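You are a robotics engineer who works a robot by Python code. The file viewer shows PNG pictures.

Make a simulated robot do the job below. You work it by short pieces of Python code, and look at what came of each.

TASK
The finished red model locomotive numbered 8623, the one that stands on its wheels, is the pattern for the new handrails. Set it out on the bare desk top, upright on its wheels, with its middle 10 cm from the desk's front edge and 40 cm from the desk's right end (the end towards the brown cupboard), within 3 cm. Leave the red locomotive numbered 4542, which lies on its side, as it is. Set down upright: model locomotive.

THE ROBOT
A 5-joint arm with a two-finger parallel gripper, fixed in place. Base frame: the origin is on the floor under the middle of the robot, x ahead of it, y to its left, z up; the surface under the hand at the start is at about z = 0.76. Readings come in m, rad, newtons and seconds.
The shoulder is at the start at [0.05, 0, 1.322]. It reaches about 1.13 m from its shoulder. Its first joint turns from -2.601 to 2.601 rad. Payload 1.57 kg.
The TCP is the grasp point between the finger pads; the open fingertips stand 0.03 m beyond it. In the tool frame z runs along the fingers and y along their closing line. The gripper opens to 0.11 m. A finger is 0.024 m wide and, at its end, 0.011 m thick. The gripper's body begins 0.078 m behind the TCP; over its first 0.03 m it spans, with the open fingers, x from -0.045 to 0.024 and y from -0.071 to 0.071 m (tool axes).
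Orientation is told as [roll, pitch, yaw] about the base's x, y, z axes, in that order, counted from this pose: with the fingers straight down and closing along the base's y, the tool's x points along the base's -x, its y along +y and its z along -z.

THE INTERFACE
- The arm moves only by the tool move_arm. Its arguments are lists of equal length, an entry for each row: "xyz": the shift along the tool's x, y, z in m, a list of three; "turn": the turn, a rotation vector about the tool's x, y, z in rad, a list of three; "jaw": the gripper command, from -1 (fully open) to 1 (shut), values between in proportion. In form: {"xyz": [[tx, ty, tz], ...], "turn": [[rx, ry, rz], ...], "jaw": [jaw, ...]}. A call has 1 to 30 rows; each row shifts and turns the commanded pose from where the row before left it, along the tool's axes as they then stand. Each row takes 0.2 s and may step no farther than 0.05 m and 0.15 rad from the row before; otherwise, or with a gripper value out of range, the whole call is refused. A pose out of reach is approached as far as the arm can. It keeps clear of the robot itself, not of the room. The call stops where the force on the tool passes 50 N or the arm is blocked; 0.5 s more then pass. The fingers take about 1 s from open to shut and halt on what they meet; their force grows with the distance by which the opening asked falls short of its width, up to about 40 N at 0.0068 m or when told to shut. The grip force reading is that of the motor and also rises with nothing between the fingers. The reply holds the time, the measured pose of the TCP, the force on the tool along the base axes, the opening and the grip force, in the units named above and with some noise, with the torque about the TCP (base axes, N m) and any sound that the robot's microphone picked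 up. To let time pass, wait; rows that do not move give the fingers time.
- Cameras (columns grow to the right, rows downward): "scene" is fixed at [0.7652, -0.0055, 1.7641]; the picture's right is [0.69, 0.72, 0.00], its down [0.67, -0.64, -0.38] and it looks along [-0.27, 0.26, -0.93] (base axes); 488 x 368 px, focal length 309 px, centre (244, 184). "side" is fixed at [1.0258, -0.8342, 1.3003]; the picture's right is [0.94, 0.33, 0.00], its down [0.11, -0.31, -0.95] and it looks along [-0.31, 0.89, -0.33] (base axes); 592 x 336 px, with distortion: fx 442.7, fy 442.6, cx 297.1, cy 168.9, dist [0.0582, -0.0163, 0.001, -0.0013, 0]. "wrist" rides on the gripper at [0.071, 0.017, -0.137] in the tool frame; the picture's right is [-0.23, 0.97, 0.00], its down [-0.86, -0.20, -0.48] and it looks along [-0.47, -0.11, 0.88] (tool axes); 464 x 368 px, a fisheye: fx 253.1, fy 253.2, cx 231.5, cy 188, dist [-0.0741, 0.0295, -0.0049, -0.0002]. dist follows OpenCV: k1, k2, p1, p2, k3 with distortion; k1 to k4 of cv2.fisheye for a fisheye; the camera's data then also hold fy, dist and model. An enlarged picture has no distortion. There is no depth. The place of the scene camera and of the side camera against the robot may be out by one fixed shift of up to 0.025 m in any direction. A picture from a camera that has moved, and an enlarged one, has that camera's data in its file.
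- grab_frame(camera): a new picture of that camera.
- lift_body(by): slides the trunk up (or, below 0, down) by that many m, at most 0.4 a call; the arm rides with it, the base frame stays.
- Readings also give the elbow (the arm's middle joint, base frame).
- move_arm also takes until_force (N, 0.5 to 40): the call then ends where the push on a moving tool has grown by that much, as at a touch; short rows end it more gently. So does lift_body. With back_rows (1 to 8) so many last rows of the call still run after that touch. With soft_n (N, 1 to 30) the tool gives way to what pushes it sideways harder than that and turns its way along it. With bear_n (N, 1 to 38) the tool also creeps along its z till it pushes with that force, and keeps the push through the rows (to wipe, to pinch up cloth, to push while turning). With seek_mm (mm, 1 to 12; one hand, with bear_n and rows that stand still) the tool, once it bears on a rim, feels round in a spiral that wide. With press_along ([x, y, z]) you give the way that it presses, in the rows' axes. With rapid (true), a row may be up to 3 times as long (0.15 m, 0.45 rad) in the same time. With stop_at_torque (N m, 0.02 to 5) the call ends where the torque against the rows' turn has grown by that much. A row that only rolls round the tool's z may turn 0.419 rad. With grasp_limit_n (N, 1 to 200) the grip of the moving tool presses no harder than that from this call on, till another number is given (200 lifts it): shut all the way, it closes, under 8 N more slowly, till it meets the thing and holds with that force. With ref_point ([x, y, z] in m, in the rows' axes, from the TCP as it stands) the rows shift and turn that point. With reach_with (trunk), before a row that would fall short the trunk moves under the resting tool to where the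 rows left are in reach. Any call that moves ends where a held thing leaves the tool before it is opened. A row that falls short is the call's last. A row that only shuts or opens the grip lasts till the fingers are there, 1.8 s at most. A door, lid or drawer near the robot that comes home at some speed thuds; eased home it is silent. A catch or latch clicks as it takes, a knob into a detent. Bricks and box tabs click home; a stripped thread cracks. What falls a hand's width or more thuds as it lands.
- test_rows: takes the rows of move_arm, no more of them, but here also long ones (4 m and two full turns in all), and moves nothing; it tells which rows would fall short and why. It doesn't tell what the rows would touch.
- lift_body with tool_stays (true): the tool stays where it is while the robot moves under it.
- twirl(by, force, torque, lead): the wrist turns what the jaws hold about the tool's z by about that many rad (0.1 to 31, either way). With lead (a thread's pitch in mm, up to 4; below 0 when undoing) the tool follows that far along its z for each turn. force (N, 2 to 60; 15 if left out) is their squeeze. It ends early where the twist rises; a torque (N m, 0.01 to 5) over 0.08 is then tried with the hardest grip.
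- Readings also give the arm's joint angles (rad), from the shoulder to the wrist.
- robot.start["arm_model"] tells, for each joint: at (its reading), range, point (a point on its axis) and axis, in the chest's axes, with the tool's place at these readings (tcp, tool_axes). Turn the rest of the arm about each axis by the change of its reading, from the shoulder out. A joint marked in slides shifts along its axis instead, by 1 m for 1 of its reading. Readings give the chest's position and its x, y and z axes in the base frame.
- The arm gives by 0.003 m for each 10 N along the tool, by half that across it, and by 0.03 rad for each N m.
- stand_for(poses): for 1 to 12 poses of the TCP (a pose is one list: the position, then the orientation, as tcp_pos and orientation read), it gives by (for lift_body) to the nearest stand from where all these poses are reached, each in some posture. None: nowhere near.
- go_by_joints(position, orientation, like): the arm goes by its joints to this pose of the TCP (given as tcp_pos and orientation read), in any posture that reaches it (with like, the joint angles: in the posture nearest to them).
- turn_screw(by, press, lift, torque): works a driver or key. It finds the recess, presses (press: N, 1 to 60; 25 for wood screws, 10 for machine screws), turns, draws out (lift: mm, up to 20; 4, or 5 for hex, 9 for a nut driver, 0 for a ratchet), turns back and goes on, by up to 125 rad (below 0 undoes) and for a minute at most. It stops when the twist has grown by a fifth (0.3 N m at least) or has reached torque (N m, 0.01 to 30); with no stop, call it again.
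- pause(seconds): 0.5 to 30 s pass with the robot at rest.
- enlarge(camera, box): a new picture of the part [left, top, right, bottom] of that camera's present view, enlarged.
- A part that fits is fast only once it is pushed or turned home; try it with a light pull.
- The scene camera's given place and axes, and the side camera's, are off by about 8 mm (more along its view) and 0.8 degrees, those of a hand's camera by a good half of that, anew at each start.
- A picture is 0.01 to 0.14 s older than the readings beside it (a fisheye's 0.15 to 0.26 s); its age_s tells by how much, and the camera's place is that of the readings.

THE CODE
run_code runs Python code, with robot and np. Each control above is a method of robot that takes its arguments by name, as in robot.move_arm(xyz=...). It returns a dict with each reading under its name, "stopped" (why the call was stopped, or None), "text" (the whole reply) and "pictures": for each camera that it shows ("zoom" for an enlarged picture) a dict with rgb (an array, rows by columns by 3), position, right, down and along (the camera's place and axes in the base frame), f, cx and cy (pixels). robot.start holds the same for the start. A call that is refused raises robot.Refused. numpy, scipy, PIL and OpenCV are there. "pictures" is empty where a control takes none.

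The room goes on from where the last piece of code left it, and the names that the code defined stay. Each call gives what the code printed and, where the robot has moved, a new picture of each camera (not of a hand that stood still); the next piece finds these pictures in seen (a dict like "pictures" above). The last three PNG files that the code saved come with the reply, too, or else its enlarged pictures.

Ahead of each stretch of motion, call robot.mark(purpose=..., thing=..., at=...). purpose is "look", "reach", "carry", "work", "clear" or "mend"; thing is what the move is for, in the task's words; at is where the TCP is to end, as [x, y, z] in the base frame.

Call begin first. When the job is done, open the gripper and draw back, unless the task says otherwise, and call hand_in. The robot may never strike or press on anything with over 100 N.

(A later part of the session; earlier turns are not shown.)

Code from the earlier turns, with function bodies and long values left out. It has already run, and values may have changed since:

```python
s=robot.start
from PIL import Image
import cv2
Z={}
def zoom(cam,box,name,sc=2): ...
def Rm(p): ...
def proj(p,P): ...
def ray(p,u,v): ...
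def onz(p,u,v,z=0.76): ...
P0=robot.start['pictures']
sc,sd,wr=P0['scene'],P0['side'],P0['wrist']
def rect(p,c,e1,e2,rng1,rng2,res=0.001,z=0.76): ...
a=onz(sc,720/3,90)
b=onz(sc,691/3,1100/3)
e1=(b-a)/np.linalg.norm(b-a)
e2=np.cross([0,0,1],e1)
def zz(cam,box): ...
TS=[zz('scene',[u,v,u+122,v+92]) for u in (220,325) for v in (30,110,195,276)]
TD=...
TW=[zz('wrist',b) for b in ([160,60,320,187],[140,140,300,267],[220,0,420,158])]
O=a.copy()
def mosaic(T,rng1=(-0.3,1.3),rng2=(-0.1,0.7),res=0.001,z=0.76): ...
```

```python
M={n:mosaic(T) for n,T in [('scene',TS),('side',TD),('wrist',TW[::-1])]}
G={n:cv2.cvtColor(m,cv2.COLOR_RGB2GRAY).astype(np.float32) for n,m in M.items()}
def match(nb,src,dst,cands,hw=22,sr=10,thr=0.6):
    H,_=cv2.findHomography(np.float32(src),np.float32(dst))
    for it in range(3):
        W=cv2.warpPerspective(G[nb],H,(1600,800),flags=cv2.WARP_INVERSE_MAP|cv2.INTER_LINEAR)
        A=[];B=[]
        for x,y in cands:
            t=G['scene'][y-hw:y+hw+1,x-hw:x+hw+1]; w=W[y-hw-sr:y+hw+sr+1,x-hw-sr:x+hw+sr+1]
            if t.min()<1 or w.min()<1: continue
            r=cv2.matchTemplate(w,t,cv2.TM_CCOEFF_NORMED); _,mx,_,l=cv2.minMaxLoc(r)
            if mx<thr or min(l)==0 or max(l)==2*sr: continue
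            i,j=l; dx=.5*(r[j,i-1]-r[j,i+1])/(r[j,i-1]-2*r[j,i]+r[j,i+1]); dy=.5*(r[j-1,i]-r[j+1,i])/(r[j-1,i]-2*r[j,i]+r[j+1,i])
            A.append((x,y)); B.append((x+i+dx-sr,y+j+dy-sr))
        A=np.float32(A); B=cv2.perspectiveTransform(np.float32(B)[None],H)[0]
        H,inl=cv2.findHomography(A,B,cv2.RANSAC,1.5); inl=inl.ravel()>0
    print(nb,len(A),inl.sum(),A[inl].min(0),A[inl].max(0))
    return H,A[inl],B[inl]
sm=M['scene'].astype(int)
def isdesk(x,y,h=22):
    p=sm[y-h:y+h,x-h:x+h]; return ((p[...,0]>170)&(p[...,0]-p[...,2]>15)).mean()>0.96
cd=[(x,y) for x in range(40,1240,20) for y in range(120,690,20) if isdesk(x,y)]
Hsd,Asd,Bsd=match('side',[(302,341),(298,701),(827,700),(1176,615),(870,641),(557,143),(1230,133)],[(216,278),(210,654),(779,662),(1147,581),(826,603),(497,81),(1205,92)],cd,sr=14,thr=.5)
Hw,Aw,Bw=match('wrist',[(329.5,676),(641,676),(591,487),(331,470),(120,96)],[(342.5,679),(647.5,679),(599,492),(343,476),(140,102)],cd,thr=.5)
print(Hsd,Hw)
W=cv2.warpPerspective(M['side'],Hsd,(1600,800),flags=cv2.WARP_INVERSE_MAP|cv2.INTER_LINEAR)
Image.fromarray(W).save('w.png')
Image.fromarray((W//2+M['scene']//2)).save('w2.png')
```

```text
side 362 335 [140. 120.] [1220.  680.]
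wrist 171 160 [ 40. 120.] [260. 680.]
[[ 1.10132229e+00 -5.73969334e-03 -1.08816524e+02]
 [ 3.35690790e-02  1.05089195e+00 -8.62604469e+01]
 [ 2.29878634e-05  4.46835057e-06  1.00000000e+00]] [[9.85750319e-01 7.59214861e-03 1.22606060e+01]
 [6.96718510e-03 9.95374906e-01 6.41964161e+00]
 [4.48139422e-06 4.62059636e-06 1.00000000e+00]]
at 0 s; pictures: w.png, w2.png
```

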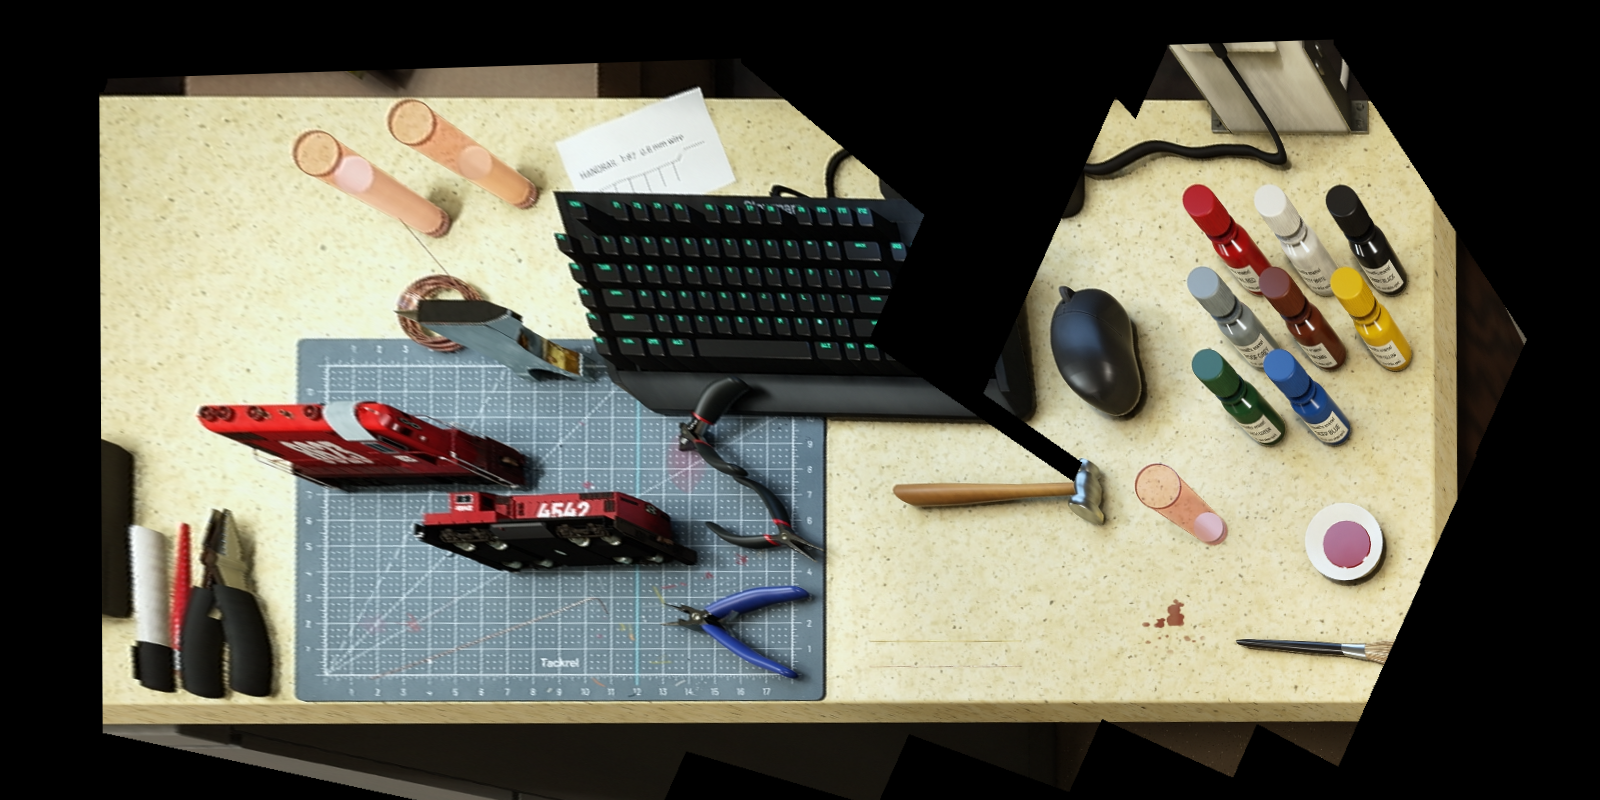

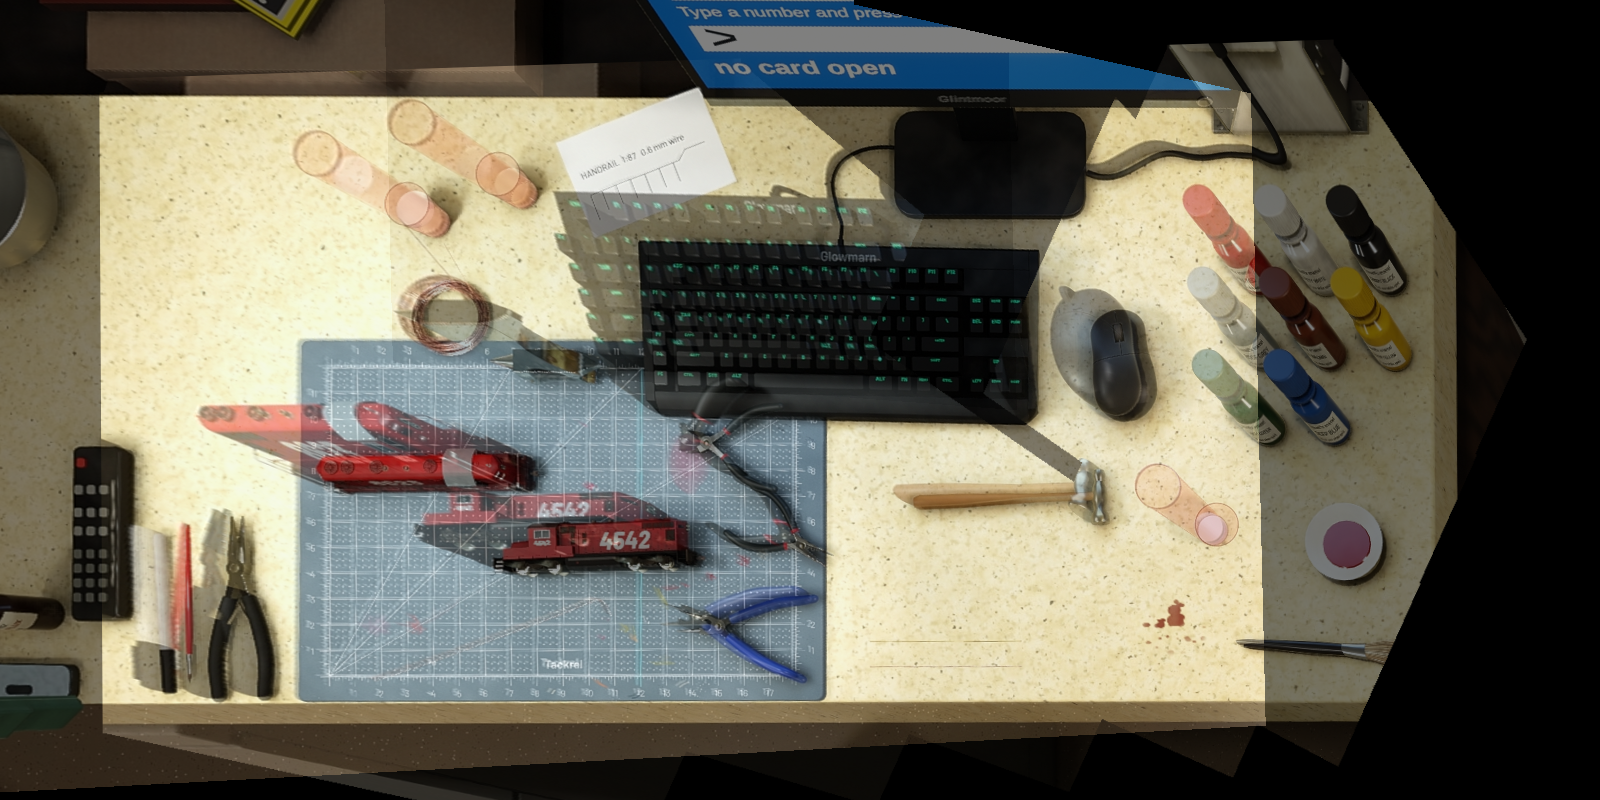

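```python
from scipy.optimize import least_squares
from scipy.spatial.transform import Rotation as Rot
def m2w(x,y): return np.array([O[0],O[1],0.76])+np.outer(np.atleast_1d(x)/1000-0.3,e1)+np.outer(0.7-np.atleast_1d(y)/1000,e2)
def dirs(cam,pts):
    pts=np.array(pts,float); d=m2w(pts[:,0],pts[:,1])-P0[cam]['position']; return d/np.linalg.norm(d,axis=1)[:,None]
# refine grid crossings
def gridpts(n,ij,xy,want):
    H,_=cv2.findHomography(np.float32(ij),np.float32(xy)); out=[]
    for i,j in want:
        x,y=cv2.perspectiveTransform(np.float32([[[i,j]]]),H)[0,0]; xi,yi=int(round(x)),int(round(y))
        w=G[n][yi-10:yi+11,xi-10:xi+11]
        def pk(v):
            k=8+np.argmax(v[8:13]); return k-10+.5*(v[k-1]-v[k+1])/(v[k-1]-2*v[k]+v[k+1])
        out.append((i,j,xi+pk(w.mean(0)),yi+pk(w.mean(1))))
    out=np.array(out); H,inl=cv2.findHomography(out[:,:2],out[:,2:],cv2.RANSAC,1.0); print(n,len(out),inl.sum()); return out[inl.ravel()>0]
gs=gridpts('scene',[(0,0),(18,0),(0,12),(12,11)],[(329.5,676.5),(796,676.5),(332,367.5),(641.5,394)],[(i,j) for i in range(1,13) for j in (1,2,3,10)]+[(i,j) for i in range(1,6) for j in (5,6,11)]+[(17,2),(17,4),(17,9),(14,7)])
gd=gridpts('side',[(0,0),(18,0),(0,12),(12,7)],[(243.5,628),(744,635.5),(248,305),(580.5,448)],[(i,j) for i in range(1,13) for j in (1,2,3)]+[(1,11),(2,11),(3,11),(1,5),(2,6),(17,2),(17,4),(17,9),(10,9)])
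gw=gridpts('wrist',[(0,0),(12,0),(0,6),(7,11)],[(342.5,679),(647.5,679),(342.5,526),(521,399)],[(i,j) for i in range(1,13) for j in (1,2,3)]+[(i,j) for i in range(1,7) for j in (5,6)]+[(3,10),(6,10),(7,10),(6,11),(10,7)])
def unpack(x):
    return {'scene':(x[0:3]+x[18:21],x[3:6]),'side':(x[6:9]+x[18:21],x[9:12]),'wrist':(x[12:15],x[15:18])}
def hit(x,cam,d,z):
    t,r=unpack(x)[cam]; o=P0[cam]['position']+t; d=Rot.from_rotvec(r).apply(d); return o+d*((z-o[2])/d[:,2])[:,None]
dA,dB,dC,dD=dirs('scene',Asd),dirs('side',Bsd),dirs('scene',Aw),dirs('wrist',Bw)
GG=[(n,g,dirs(n,g[:,2:])) for n,g in(('scene',gs),('side',gd),('wrist',gw))]
def res(x):
    zd=x[21]; zm=zd+x[22]; r=[]
    r+=[((hit(x,'scene',dA,zd)-hit(x,'side',dB,zd))[:,:2]/0.002).ravel(),((hit(x,'scene',dC,zd)-hit(x,'wrist',dD,zd))[:,:2]/0.002).ravel()]
    c,s=np.cos(x[25]),np.sin(x[25])
    for n,g,d in GG:
        q=x[23:25]+0.0254*g[:,:2]@np.array([[c,s],[-s,c]]); r.append(((hit(x,n,d,zm)[:,:2]-q)/0.001).ravel())
    r+=[x[0:3]/.006,x[3:6]/.01,x[6:9]/.006,x[9:12]/.01,x[12:15]/.003,x[15:18]/.006,x[18:21]/.012,[(zd-.76)/.004,(x[22]-.002)/.002]]
    return np.concatenate(r)
x0=np.zeros(26); x0[21]=.76; x0[22]=.002; x0[23:25]=m2w(342,679)[0,:2]; x0[25]=np.radians(-45.3)
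S=least_squares(res,x0); X=S.x
np.set_printoptions(precision=4,suppress=True,linewidth=150)
print(S.cost,X); print(np.sqrt(np.diag(np.linalg.inv(S.jac.T@S.jac))))
zoom('side',[190,45,250,90],'fs'); zoom('scene',[220,0,290,55],'fc')
Image.fromarray(wr['rgb']).resize((464*3,368*3),Image.LANCZOS).save('fw.png')
```

```text
scene 67 67
side 45 33
wrist 53 53
12.772445664023529 [-0.002   0.0048 -0.0024  0.002  -0.014  -0.0001 -0.0007 -0.0068  0.0012 -0.0091 -0.014   0.005   0.0007  0.0005 -0.0002 -0.0019 -0.005   0.0035
 -0.0111 -0.0083 -0.0048  0.7609  0.0021  0.2117  0.5369 -0.7891]
[0.0042 0.0041 0.004  0.0013 0.0014 0.0039 0.0045 0.0042 0.004  0.0004 0.0004 0.0039 0.0029 0.0029 0.0024 0.0012 0.0023 0.0039 0.0059 0.0054 0.0047
 0.0024 0.0001 0.0031 0.003  0.0039]
fs (335, 592, 3) {'f': 3306.9, 'cx': 868.5, 'cy': 921.3}
fc (368, 488, 3) {'f': 2067.3, 'cx': 170.4, 'cy': 1231.1}
at 0 s; pictures: fs.png, fc.png, fw.png
```

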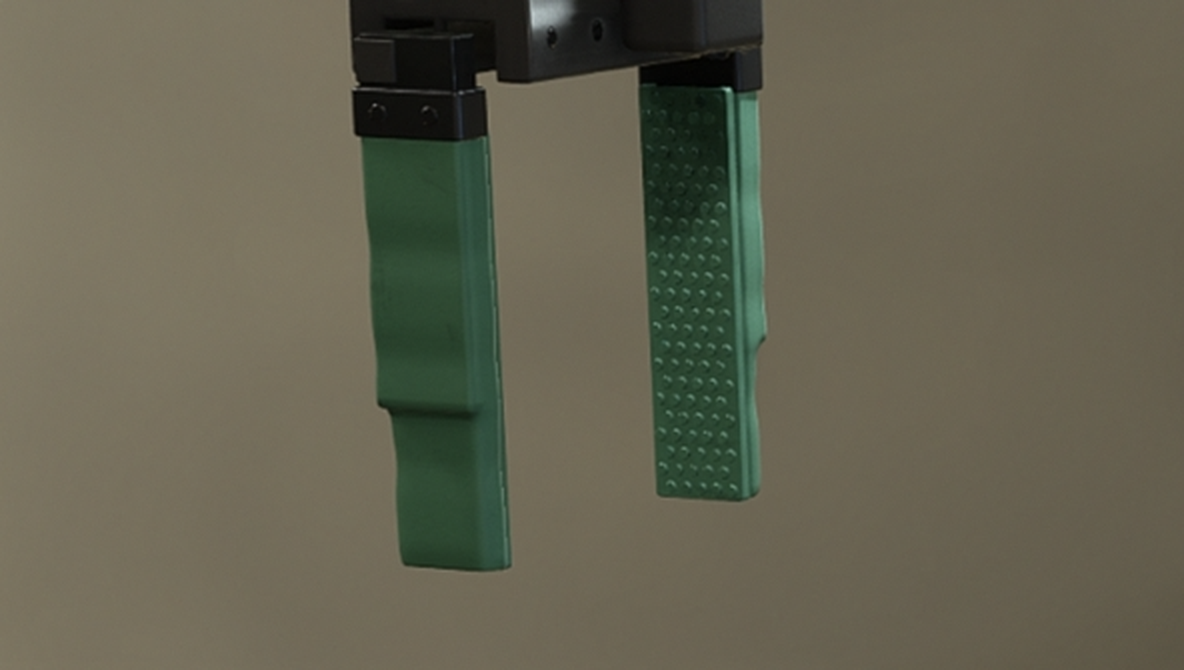

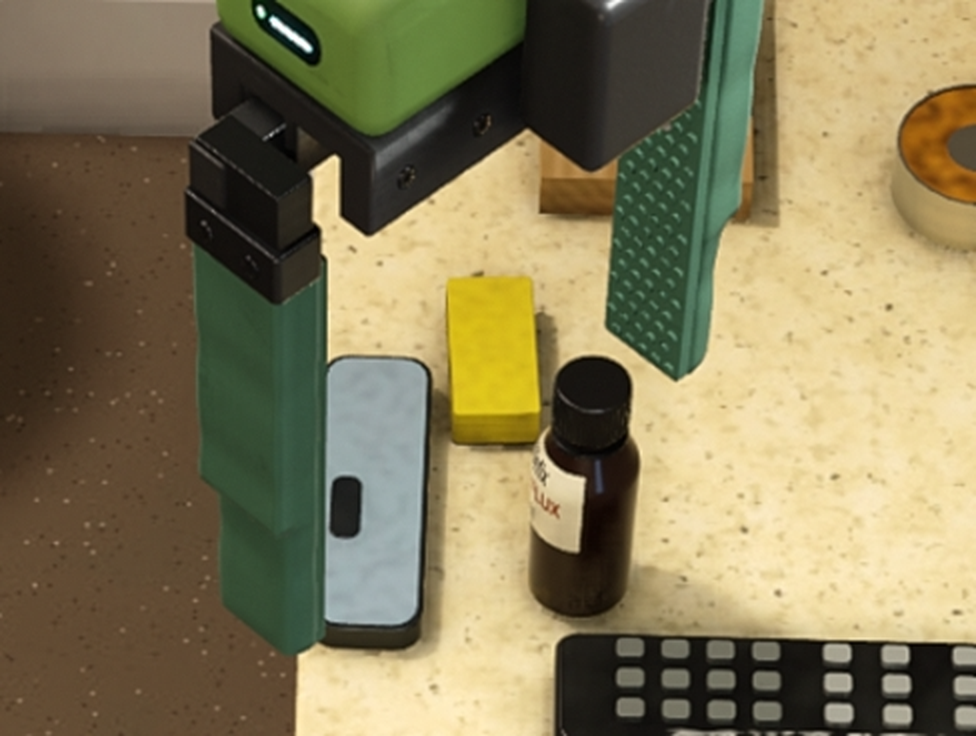

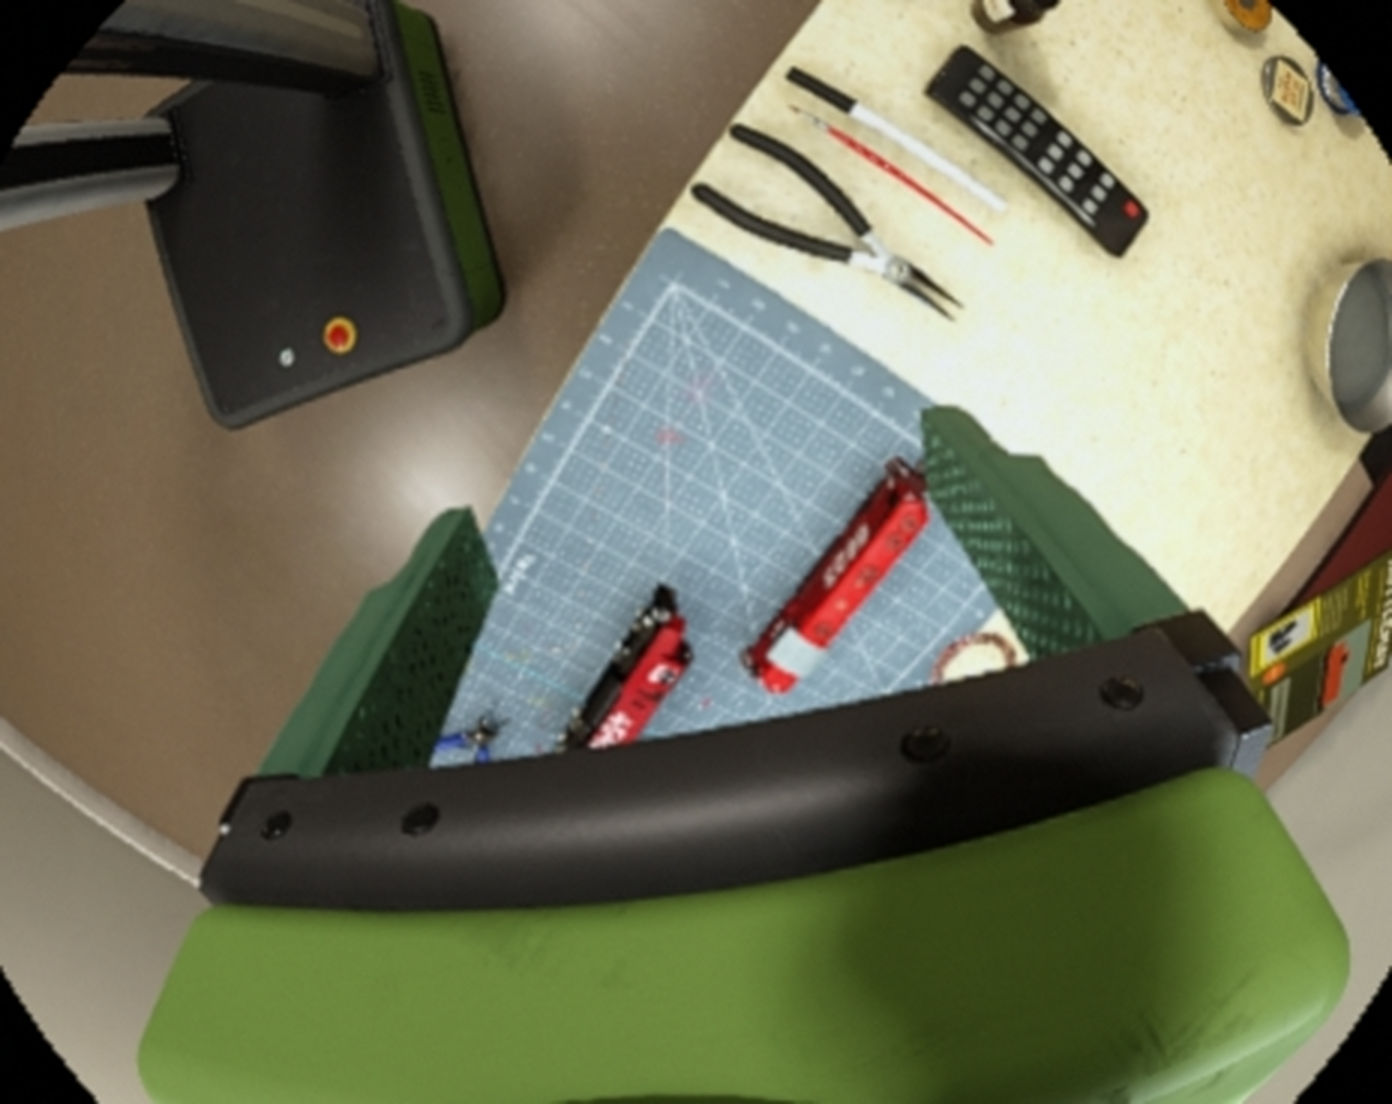

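```python
def cor(p,cam,x=None):
    x=X if x is None else x
    t,r=unpack(x)[cam]; q=dict(p); R=Rot.from_rotvec(r)
    q['position']=np.array(p['position'])+t
    for k in('right','down','along'): q[k]=R.apply(np.array(p[k],float))
    return q
R0=np.diag([-1.,1,-1])
def Rtool(o): return Rot.from_euler('xyz',o).as_matrix()@R0
tcp0=np.array(s['tcp_pos']) if isinstance(s,dict) else None
st=robot.start; tcp0=np.array(st['tcp_pos']); Rt0=Rtool(st['orientation'])
def tp(v): return tcp0+Rt0@np.array(v)
hw=.0549; fx=.0115
obs=[('side',Z['fs'],tp([fx,hw,.03]),(657/2-.25,496/2-.25)),('side',Z['fs'],tp([-fx,hw,.03]),(742/2-.25,501/2-.25)),('side',Z['fs'],tp([-fx,-hw,.03]),(511/2-.25,568/2-.25)),
('scene',Z['fc'],tp([fx,hw,.03]),(606/2-.25,327/2-.25)),('scene',Z['fc'],tp([-fx,hw,.03]),(677/2-.25,380/2-.25)),('scene',Z['fc'],tp([-fx,-hw,.03]),(326/2-.25,638/2-.25)),
('wrist',wr,tp([fx,hw,.03]),(921/3-.33,409/3-.33)),('wrist',wr,tp([fx,-hw,.03]),(470/3-.33,507/3-.33)),('wrist',wr,tp([-fx,-hw,.03]),(498/3-.33,584/3-.33))]
for c,p,P,uv in obs: print(c,proj(cor(p,c),P)[0]-uv,(proj(cor(p,c),P)[0]-uv)/p['f']*np.linalg.norm(P-p['position']))
def res2(x):
    return np.concatenate([res(x)]+[(proj(cor(p,c,x),P)[0]-uv)/p['f']*np.linalg.norm(P-p['position'])/0.001 for c,p,P,uv in obs])
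S=least_squares(res2,X); X=S.x; print(S.cost,X); print(np.sqrt(np.diag(np.linalg.inv(S.jac.T@S.jac)))); print(res2(X)[-18:])
def tri(L):
    A=np.zeros((3,3));b=np.zeros(3)
    for p,u,v in L:
        d=ray(p,u,v);Q=np.eye(3)-np.outer(d,d);A+=Q;b+=Q@p['position']
    P=np.linalg.solve(A,b)
    return P,[round(float(np.linalg.norm(np.cross(P-p['position'],ray(p,u,v)))),4) for p,u,v in L]
c1=cor(Z['c1'],'scene'); s1=cor(Z['s1'],'side')
def D(P): return np.array([(P-O)@e1,(P-O)@e2,P[2]])
for n,uc,us in [('fan1',(482,115),(459,203)),('fan2',(485,156),(481,218)),('fan3',(490,230),(524,248)),('stack2',(491,310),(562,276)),('fan4',(500,372),(604,301)),('cab fl',(445,500),(604,382)),('cab fr',(563,499),(735,363)),('cab rl',(441,419),(558,351)),('coupler',(492,667),(736,545)),('pilot bl',(438,667),(668,578)),('pilot br',(538,667),(779,565))]:
    P,e=tri([(c1,uc[0]/2-.25,uc[1]/2-.25),(s1,us[0]/2-.25,us[1]/2-.25)]); print(n,P,D(P),e)
im=mosaic([cor(p,'side') for p in TD],z=X[21]); im2=mosaic([cor(p,'scene') for p in TS],z=X[21])
for n,m in(('m_side',im),('m_scene',im2)):
    for i in range(0,1600,100): cv2.line(m,(i,0),(i,800),(255,0,255),1); cv2.putText(m,'%.1f'%(i/1000-.3),(i+2,14),0,.5,(255,0,0))
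    Image.fromarray(m).save(n+'.png')
```

```text
side [-8.2272  0.1891] [-0.0041  0.0001]
side [-8.7444  0.4454] [-0.0044  0.0002]
side [-6.5751 -0.3822] [-0.0031 -0.0002]
scene [-9.7906  0.7338] [-0.0051  0.0004]
scene [-9.675   1.1455] [-0.005   0.0006]
scene [-7.0986 -2.2417] [-0.0035 -0.0011]
wrist [-5.3647 -2.1987] [-0.0038 -0.0016]
wrist [-1.9928 -2.8234] [-0.0015 -0.0021]
wrist [-1.3178 -2.4165] [-0.001  -0.0019]
19.369813358486027 [-0.0033  0.0047 -0.0024  0.0018 -0.0145  0.0018  0.0002 -0.0069  0.0012 -0.0092 -0.0141  0.0069 -0.0017 -0.0017 -0.0006 -0.0021 -0.0043  0.0054
 -0.0121 -0.0091 -0.0048  0.7605  0.0021  0.2089  0.5347 -0.7871]
[0.0042 0.0041 0.004  0.0012 0.0013 0.0033 0.0044 0.0042 0.004  0.0004 0.0004 0.0033 0.0006 0.0006 0.0007 0.0011 0.0018 0.0033 0.005  0.0045 0.0041
 0.0006 0.0001 0.0005 0.0006 0.0034]
[-0.3242 -0.3905 -0.6021 -0.254   0.5343 -0.6728 -0.9021  0.5301 -0.8295  0.7858  0.3753 -0.981  -1.3812  0.6711  1.0618 -0.2726  1.5497 -0.0127]
fan1 [0.3749 0.6458 0.8125] [0.0813 0.216  0.8125] [0.0001, 0.0001]
fan2 [0.3856 0.6353 0.8126] [0.0963 0.2162 0.8126] [0.0, 0.0]
fan3 [0.4046 0.6171 0.8119] [0.1227 0.2169 0.8119] [0.0002, 0.0002]
stack2 [0.4241 0.5956 0.8129] [0.1516 0.2156 0.8129] [0.0001, 0.0001]
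fan4 [0.4405 0.5819 0.8123] [0.1729 0.2177 0.8123] [0.0002, 0.0002]
cab fl [0.4567 0.5419 0.8056] [0.2127 0.201  0.8056] [0.0, 0.0]
cab fr [0.4804 0.5673 0.8055] [0.2114 0.2357 0.8055] [0.0002, 0.0002]
cab rl [0.4368 0.5617 0.8051] [0.1847 0.2008 0.8051] [0.0001, 0.0001]
coupler [0.4955 0.5283 0.7737] [0.2497 0.2191 0.7737] [0.0002, 0.0002]
pilot bl [0.4819 0.5205 0.7661] [0.2456 0.2039 0.7661] [0.0004, 0.0004]
pilot br [0.5019 0.5431 0.7645] [0.2437 0.234  0.7645] [0.0006, 0.0006]
at 0 s; pictures: m_side.png, m_scene.png
```

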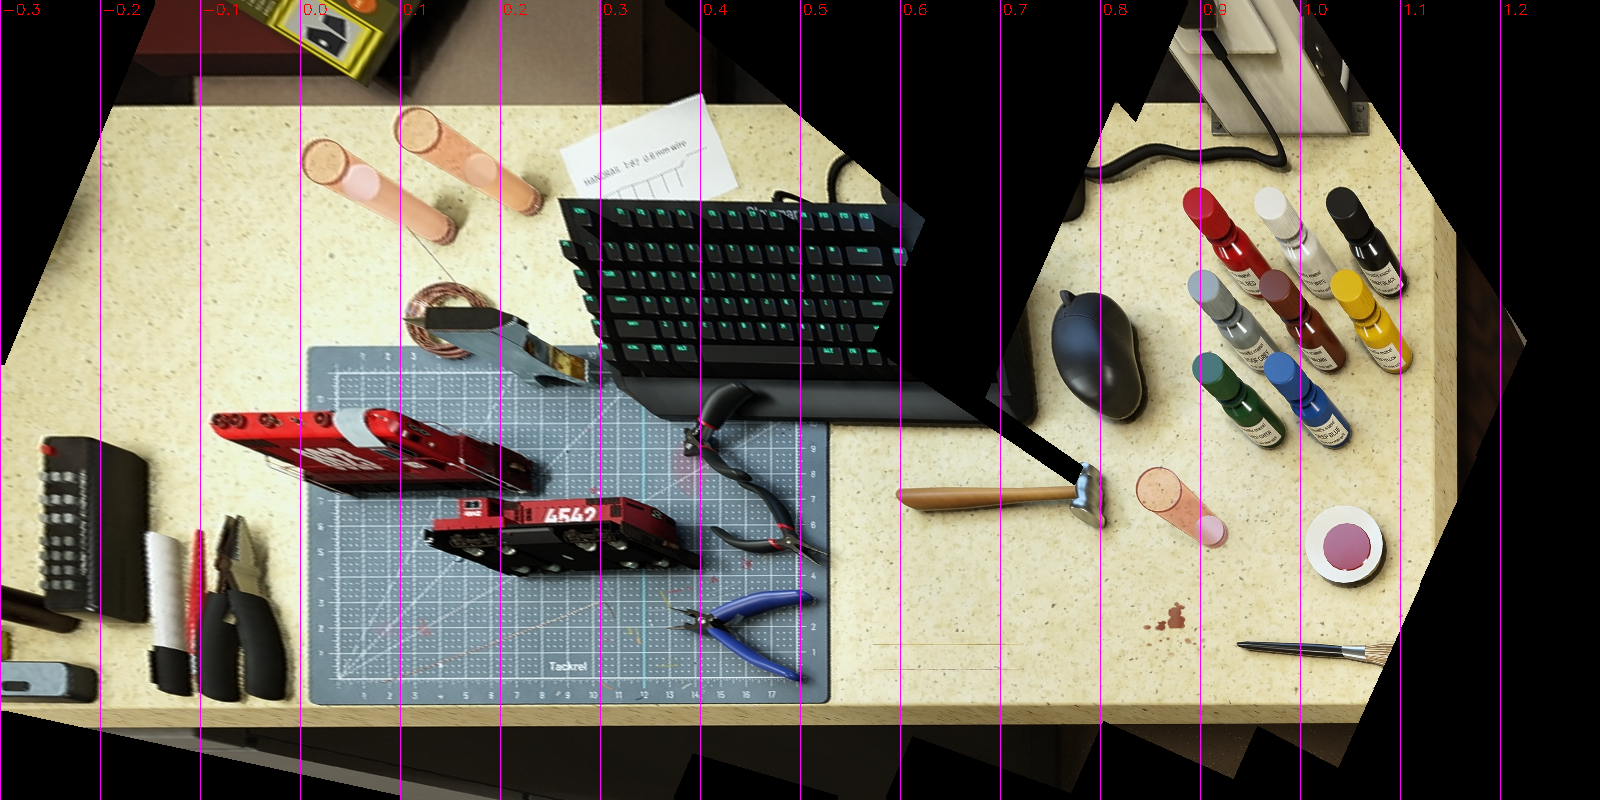

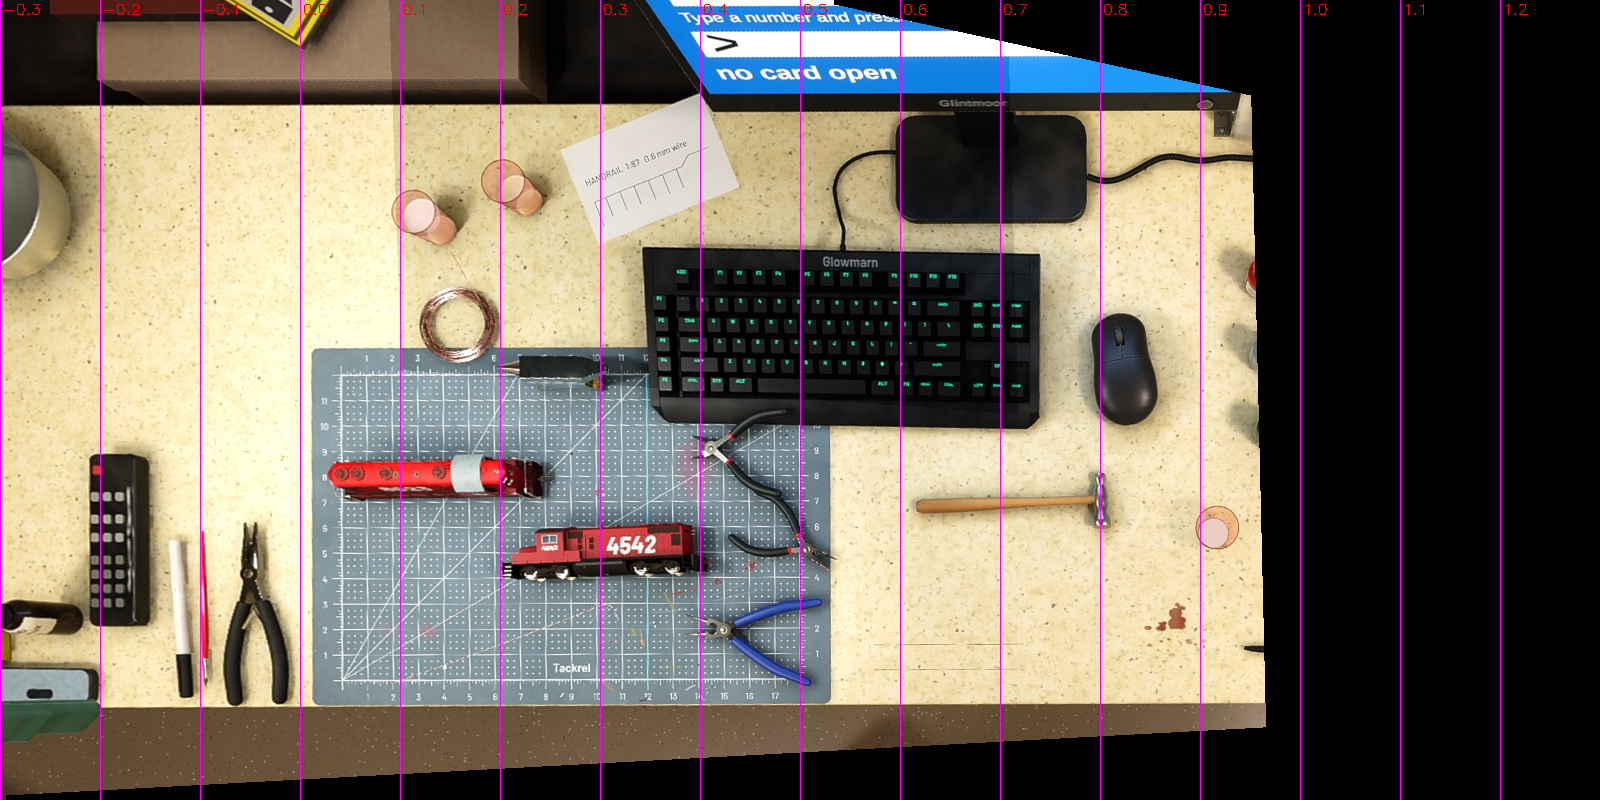

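```python
def Wd(s_,t_,z): return np.array([O[0],O[1],0])+s_*e1+t_*e2+np.array([0,0,z])
def tc(s_): return 0.2156+(s_-0.08)*0.0195
pz=cor(zz('side',[260,139,298,171]),'side'); pw=cor(zz('wrist',[240,148,320,235]),'wrist')
def elev(p,off,k=6000):
    ss=np.arange(0.03,0.27,1/k); zs=np.arange(0.825,0.755,-1/k); A,B=np.meshgrid(ss,zs)
    P=np.array([O[0],O[1],0])+A.reshape(-1,1)*e1+(tc(A.reshape(-1,1))+off)*e2+B.reshape(-1,1)*np.array([0,0,1])
    uv=proj(p,P).reshape(A.shape+(2,)).astype(np.float32); im=cv2.remap(p['rgb'],uv[...,0],uv[...,1],cv2.INTER_CUBIC)
    im=(255*(im/255.)**0.7).astype(np.uint8)
    for z in np.arange(0.76,0.821,0.01):
        y=int((0.825-z)*k); cv2.line(im,(0,y),(60,y),(255,255,0)); cv2.putText(im,'%.2f'%z,(62,y+4),0,.45,(255,255,0)); cv2.line(im,(700,y),(720,y),(255,255,0))
    for q in np.arange(0.04,0.27,0.02):
        x=int((q-0.03)*k); cv2.line(im,(x,400),(x,420),(255,255,0)); cv2.putText(im,'%.2f'%q,(x+2,415),0,.45,(255,255,0))
    return im
Image.fromarray(np.vstack([elev(pz,-0.0172),elev(pz,-0.0115),elev(pw,-0.0172)])).save('el.png')
Image.fromarray(pz['rgb']).resize((1184,670),Image.LANCZOS).save('pz.png')
Image.fromarray(pw['rgb']).resize((928,736),Image.LANCZOS).save('pw.png')
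yawL=np.arctan2(e1[1],e1[0])+0.0195
print(yawL,Wd(0.15,tc(.15),0.825),Wd(0.735,0.096,0.823))
print(robot.stand_for(poses=[list(Wd(0.15,tc(.15),0.825))+[0,0,yawL],list(Wd(0.735,0.096,0.823))+[0,0,yawL]])['text'])
```

```text
-0.7710108358461264 [0.4239 0.5977 0.825 ] [0.7495 0.0968 0.823 ]
by: None
at 0 s; pictures: scene, wrist, side, el.png, pz.png, pw.png
```

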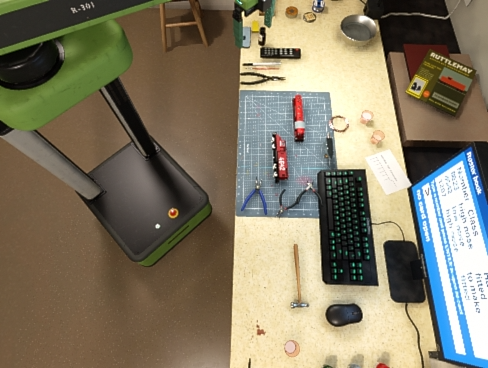

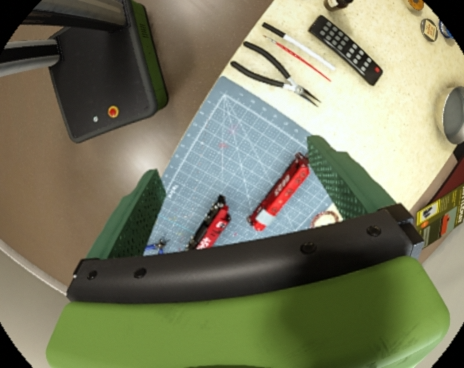

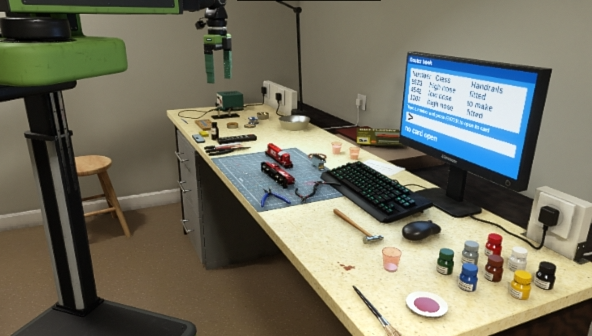

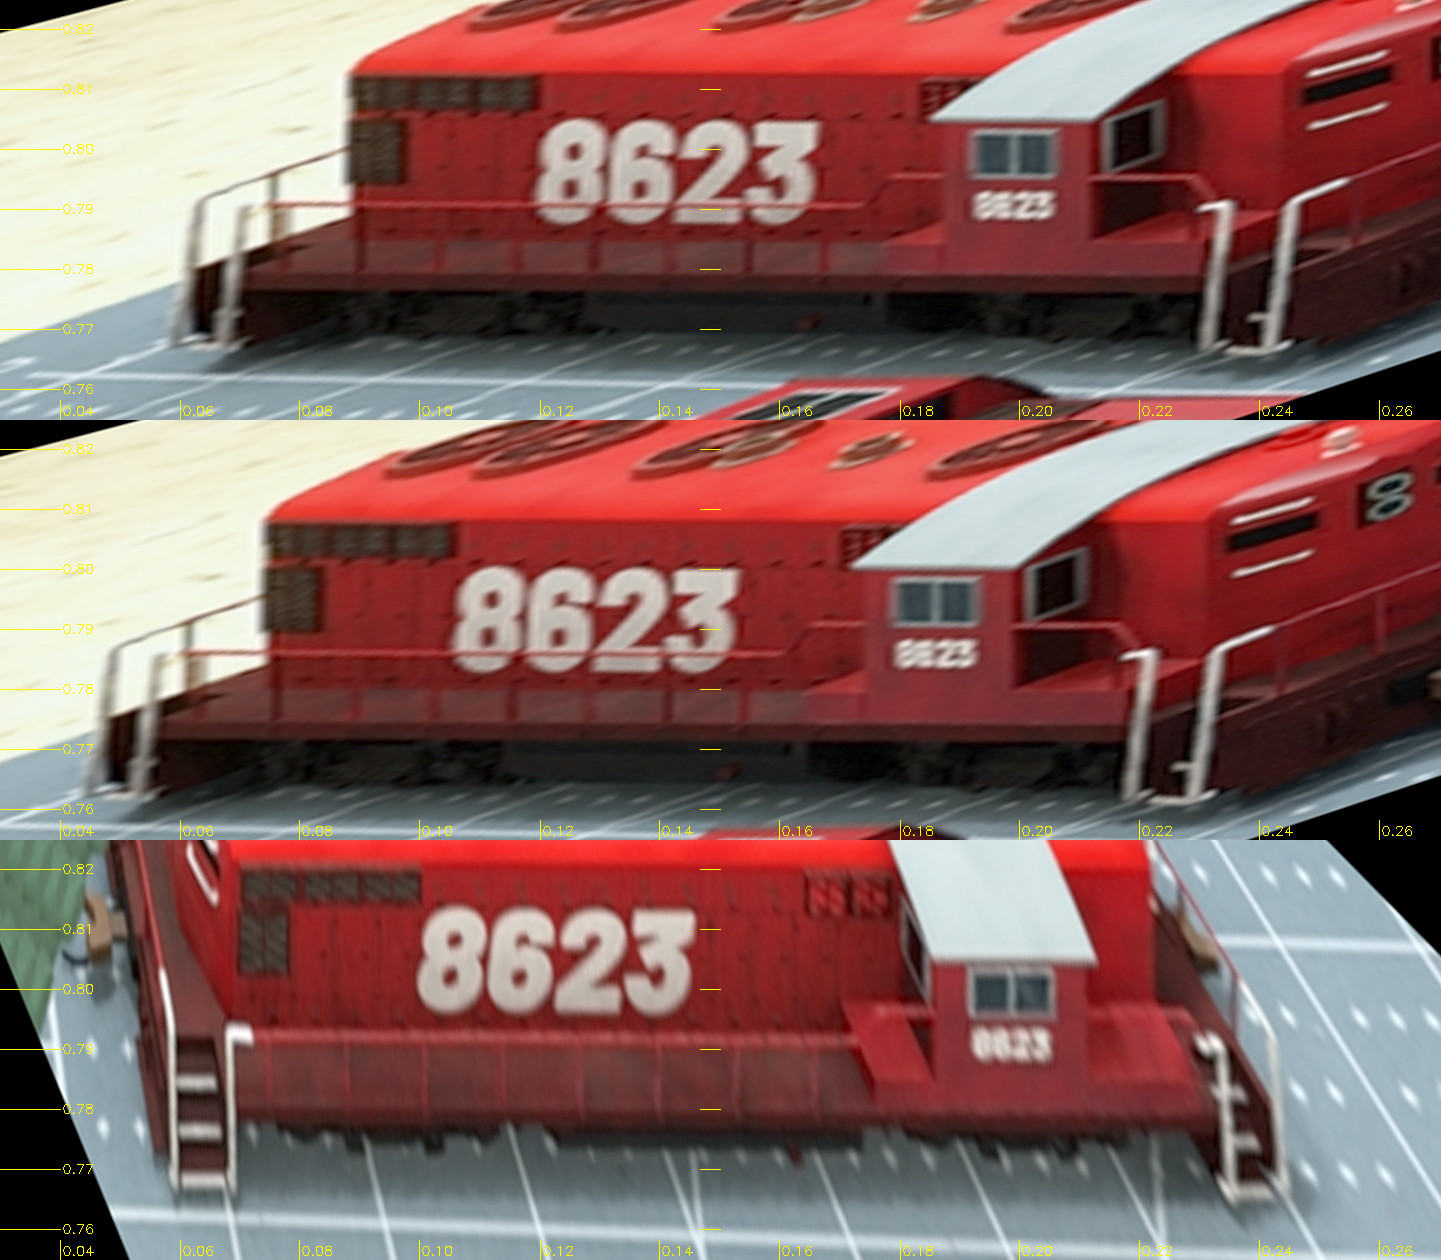

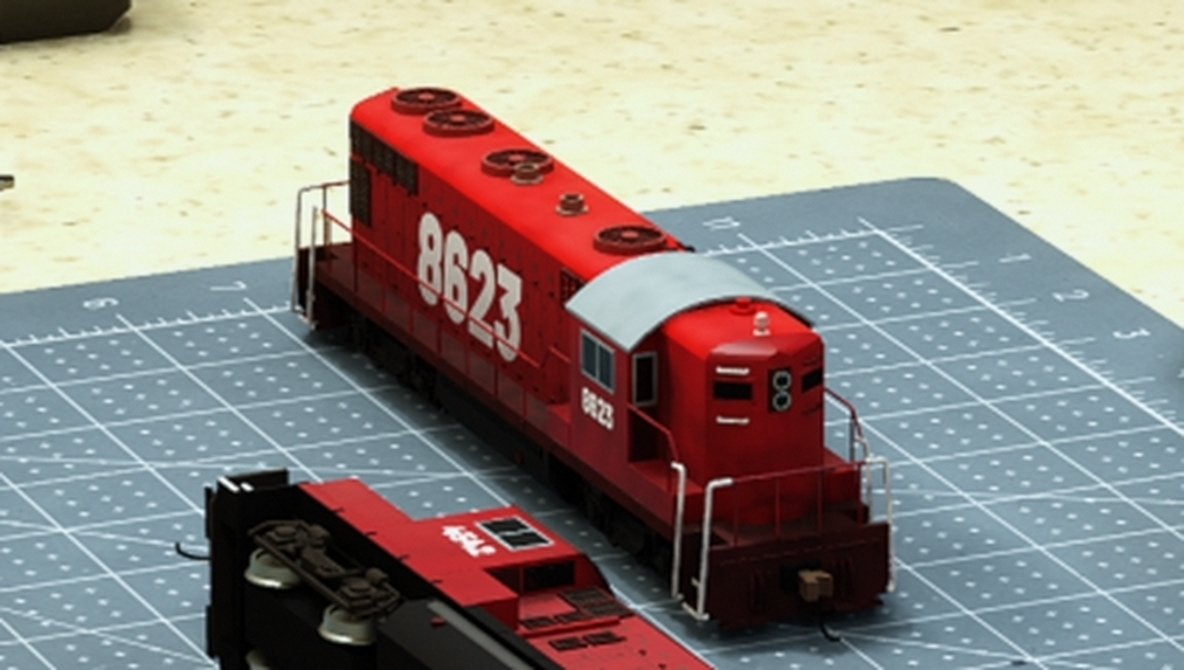

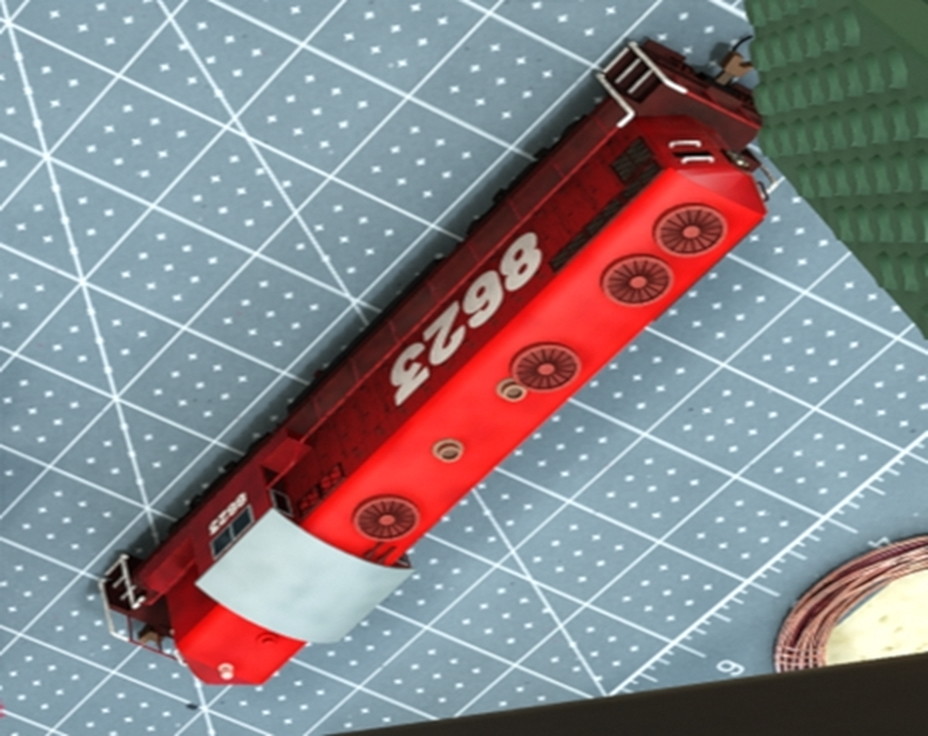

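```python
def rows(p0,R0_,pts,yaws):
    xyz=[];turn=[];p=np.array(p0,float);R=R0_
    for q,y in zip(pts,yaws):
        Rn=Rtool([0,0,y]); xyz.append((R.T@(np.array(q)-p)).tolist()); turn.append(Rot.from_matrix(R.T@Rn).as_rotvec().tolist()); p=np.array(q,float);R=Rn
    return xyz,turn
Gp=Wd(0.151,tc(.151),0.8235); Tp=Wd(0.735,0.096,0.8215)
for name,pts in [('level',[[Gp[0],Gp[1],tcp0[2]],[Tp[0],Tp[1],tcp0[2]]]),('down2',[[Gp[0],Gp[1],tcp0[2]-.02]]),('down5',[[Gp[0],Gp[1],tcp0[2]-.05]]),('down',[Gp,Tp])]:
    x_,t_=rows(tcp0,Rt0,pts,[yawL]*len(pts))
    print(name,robot.test_rows(xyz=x_,turn=t_,jaw=[-1]*len(pts))['text'])
for P in (Gp,Tp,[Gp[0],Gp[1],tcp0[2]],[Gp[0],Gp[1],tcp0[2]-.25]): print(robot.stand_for(poses=[[float(v) for v in P]+[0,0,float(yawL)]])['text'])
```

```text
level would fall short: row 2 (row 2: the arm can't take that pose from this posture; short by 0.112 m and 0.0 rad; another posture of the arm reaches the last pose; with reach_with the robot looks for a place from which the rows are in reach)
down2 would fall short: row 1 (row 1: the arm can't take that pose from this posture; short by 0.185 m and 0.681 rad; no clear posture reaches the last pose from here; with reach_with the robot looks for a place from which the rows are in reach)
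down5 would fall short: row 1 (row 1: the arm can't take that pose from this posture; short by 0.207 m and 0.75 rad; the last pose is in reach with the trunk moved by -0.05 m; with reach_with the robot looks for a place from which the rows are in reach)
down would fall short: row 1, 2 (row 1: the arm can't take that pose from this posture; short by 0.332 m and 0.768 rad; no clear posture reaches the last pose from here; with reach_with the robot looks for a place from which the rows are in reach)
by: None
by: None
by: 0.0
by: None
at 0 s; pictures: scene, wrist, side
```

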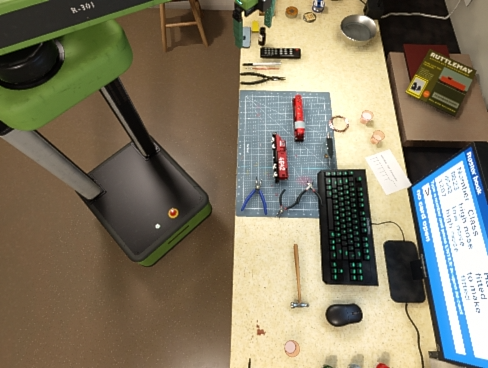

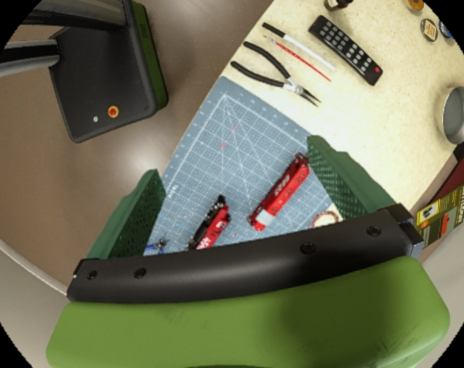

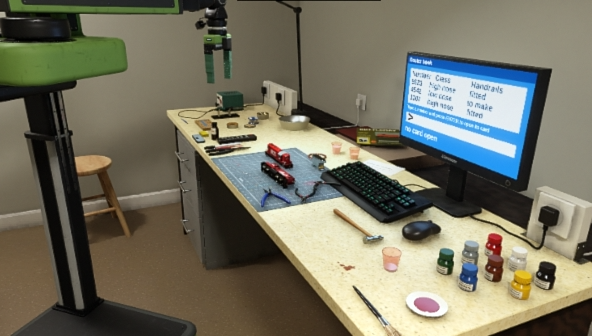

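```python
for dz in (0,0.0005,-0.0005):
    pts=[[Gp[0],Gp[1],tcp0[2]],[Tp[0],Tp[1],tcp0[2]+dz]]
    x_,t_=rows(tcp0,R0,pts,[yawL]*len(pts))
    print(dz,x_,t_,robot.test_rows(xyz=x_,turn=t_,jaw=[-1]*len(pts))['text'])
def ease(n): 
    u=np.arange(1,n+1)/n; return 0.5-0.5*np.cos(np.pi*u)
def level(p0,y0,p1,y1,n):
    p0=np.array([p0[0],p0[1],0.]);p1=np.array([p1[0],p1[1],0.]);u=ease(n)
    return rows(p0,Rtool([0,0,y0]),[p0+(p1-p0)*k for k in u],[y0+(y1-y0)*k for k in u])
x_,t_=level(tcp0,0,Gp,yawL,9)
print(np.linalg.norm(x_,axis=1),np.linalg.norm(t_,axis=1))
x2,t2=level(Gp,yawL,Tp,yawL-.016,21)
print(robot.test_rows(xyz=x_+x2,turn=t_+t2,jaw=[-1]*30)['text'])
```

```text
0 [[-0.20010892681131945, 0.05169439409534193, 0.0], [-0.5815299222796283, -0.13234877685003138, 0.0]] [[0.0, 0.0, 0.7710108358461265], [0.0, 0.0, 0.0]] would fall short: row 2 (row 2: the arm can't take that pose from this posture; short by 0.124 m and 0.0 rad; another posture of the arm reaches the last pose; with reach_with the robot looks for a place from which the rows are in reach)
0.0005 [[-0.20010892681131945, 0.05169439409534193, 0.0], [-0.5815299222796283, -0.13234877685003138, -0.0004999999999999449]] [[0.0, 0.0, 0.7710108358461265], [0.0, 0.0, 0.0]] would fall short: row 2 (row 2: the arm can't take that pose from this posture; short by 0.136 m and 0.0 rad; another posture of the arm reaches the last pose; with reach_with the robot looks for a place from which the rows are in reach)
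-0.0005 [[-0.20010892681131945, 0.05169439409534193, 0.0], [-0.5815299222796283, -0.13234877685003138, 0.0004999999999999449]] [[0.0, 0.0, 0.7710108358461265], [0.0, 0.0, 0.0]] would fall short: row 2 (row 2: the arm can't take that pose from this posture; short by 0.112 m and 0.0 rad; another posture of the arm reaches the last pose; with reach_with the robot looks for a place from which the rows are in reach)
[0.0062 0.0179 0.0275 0.0337 0.0359 0.0337 0.0275 0.0179 0.0062] [0.0232 0.0669 0.1026 0.1258 0.1339 0.1258 0.1026 0.0669 0.0232]
every row is in reach
at 0 s; pictures: scene, wrist, side
```

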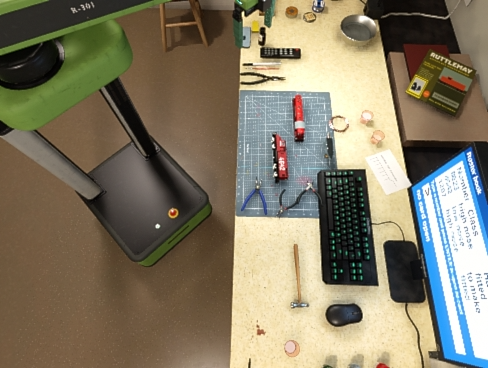

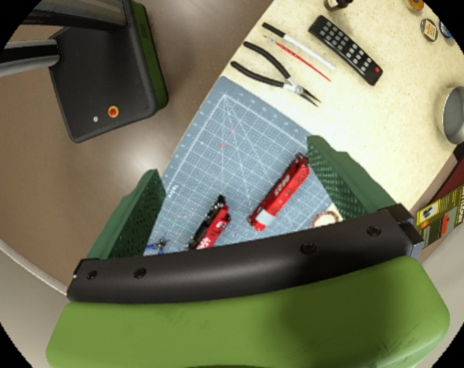

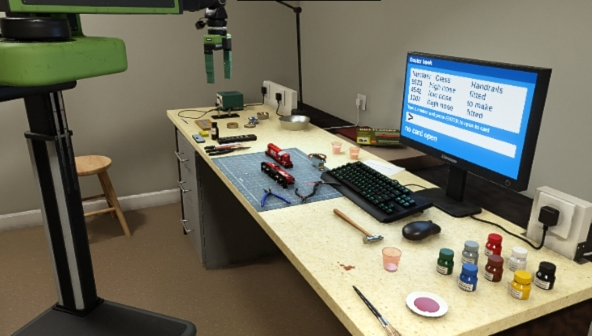

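```python
def line(p0,y0,p1,y1,n):
    p0=np.array(p0,float);p1=np.array(p1,float);u=ease(n)
    return rows(p0,Rtool([0,0,y0]),[p0+(p1-p0)*k for k in u],[y0+(y1-y0)*k for k in u])
for z in (1.075,1.05,0.9):
    x_,t_=line(tcp0,0,[Gp[0],Gp[1],z],yawL,12)
    print(z,robot.test_rows(xyz=x_,turn=t_,jaw=[-1]*12)['text'])
```

```text
1.075 would fall short: row 4, 6, 9 (row 4: the arm can't take that pose from this posture; short by 0.011 m and 0.035 rad; no clear posture reaches the last pose from here; with reach_with the robot looks for a place from which the rows are in reach)
1.05 would fall short: row 3, 4, 5, 6, 7, 8, 9, 10 (row 3: the arm can't take that pose from this posture; short by 0.018 m and 0.07 rad; no clear posture reaches the last pose from here; with reach_with the robot looks for a place from which the rows are in reach)
0.9 would fall short: row 1, 2, 3, 4, 5, 6, 7, 8, 9, 10, 11, 12 (row 1: the arm can't take that pose from this posture; short by 0.004 m and 0.0 rad; no clear posture reaches the last pose from here; with reach_with the robot looks for a place from which the rows are in reach)
at 0 s; pictures: scene, wrist, side
```

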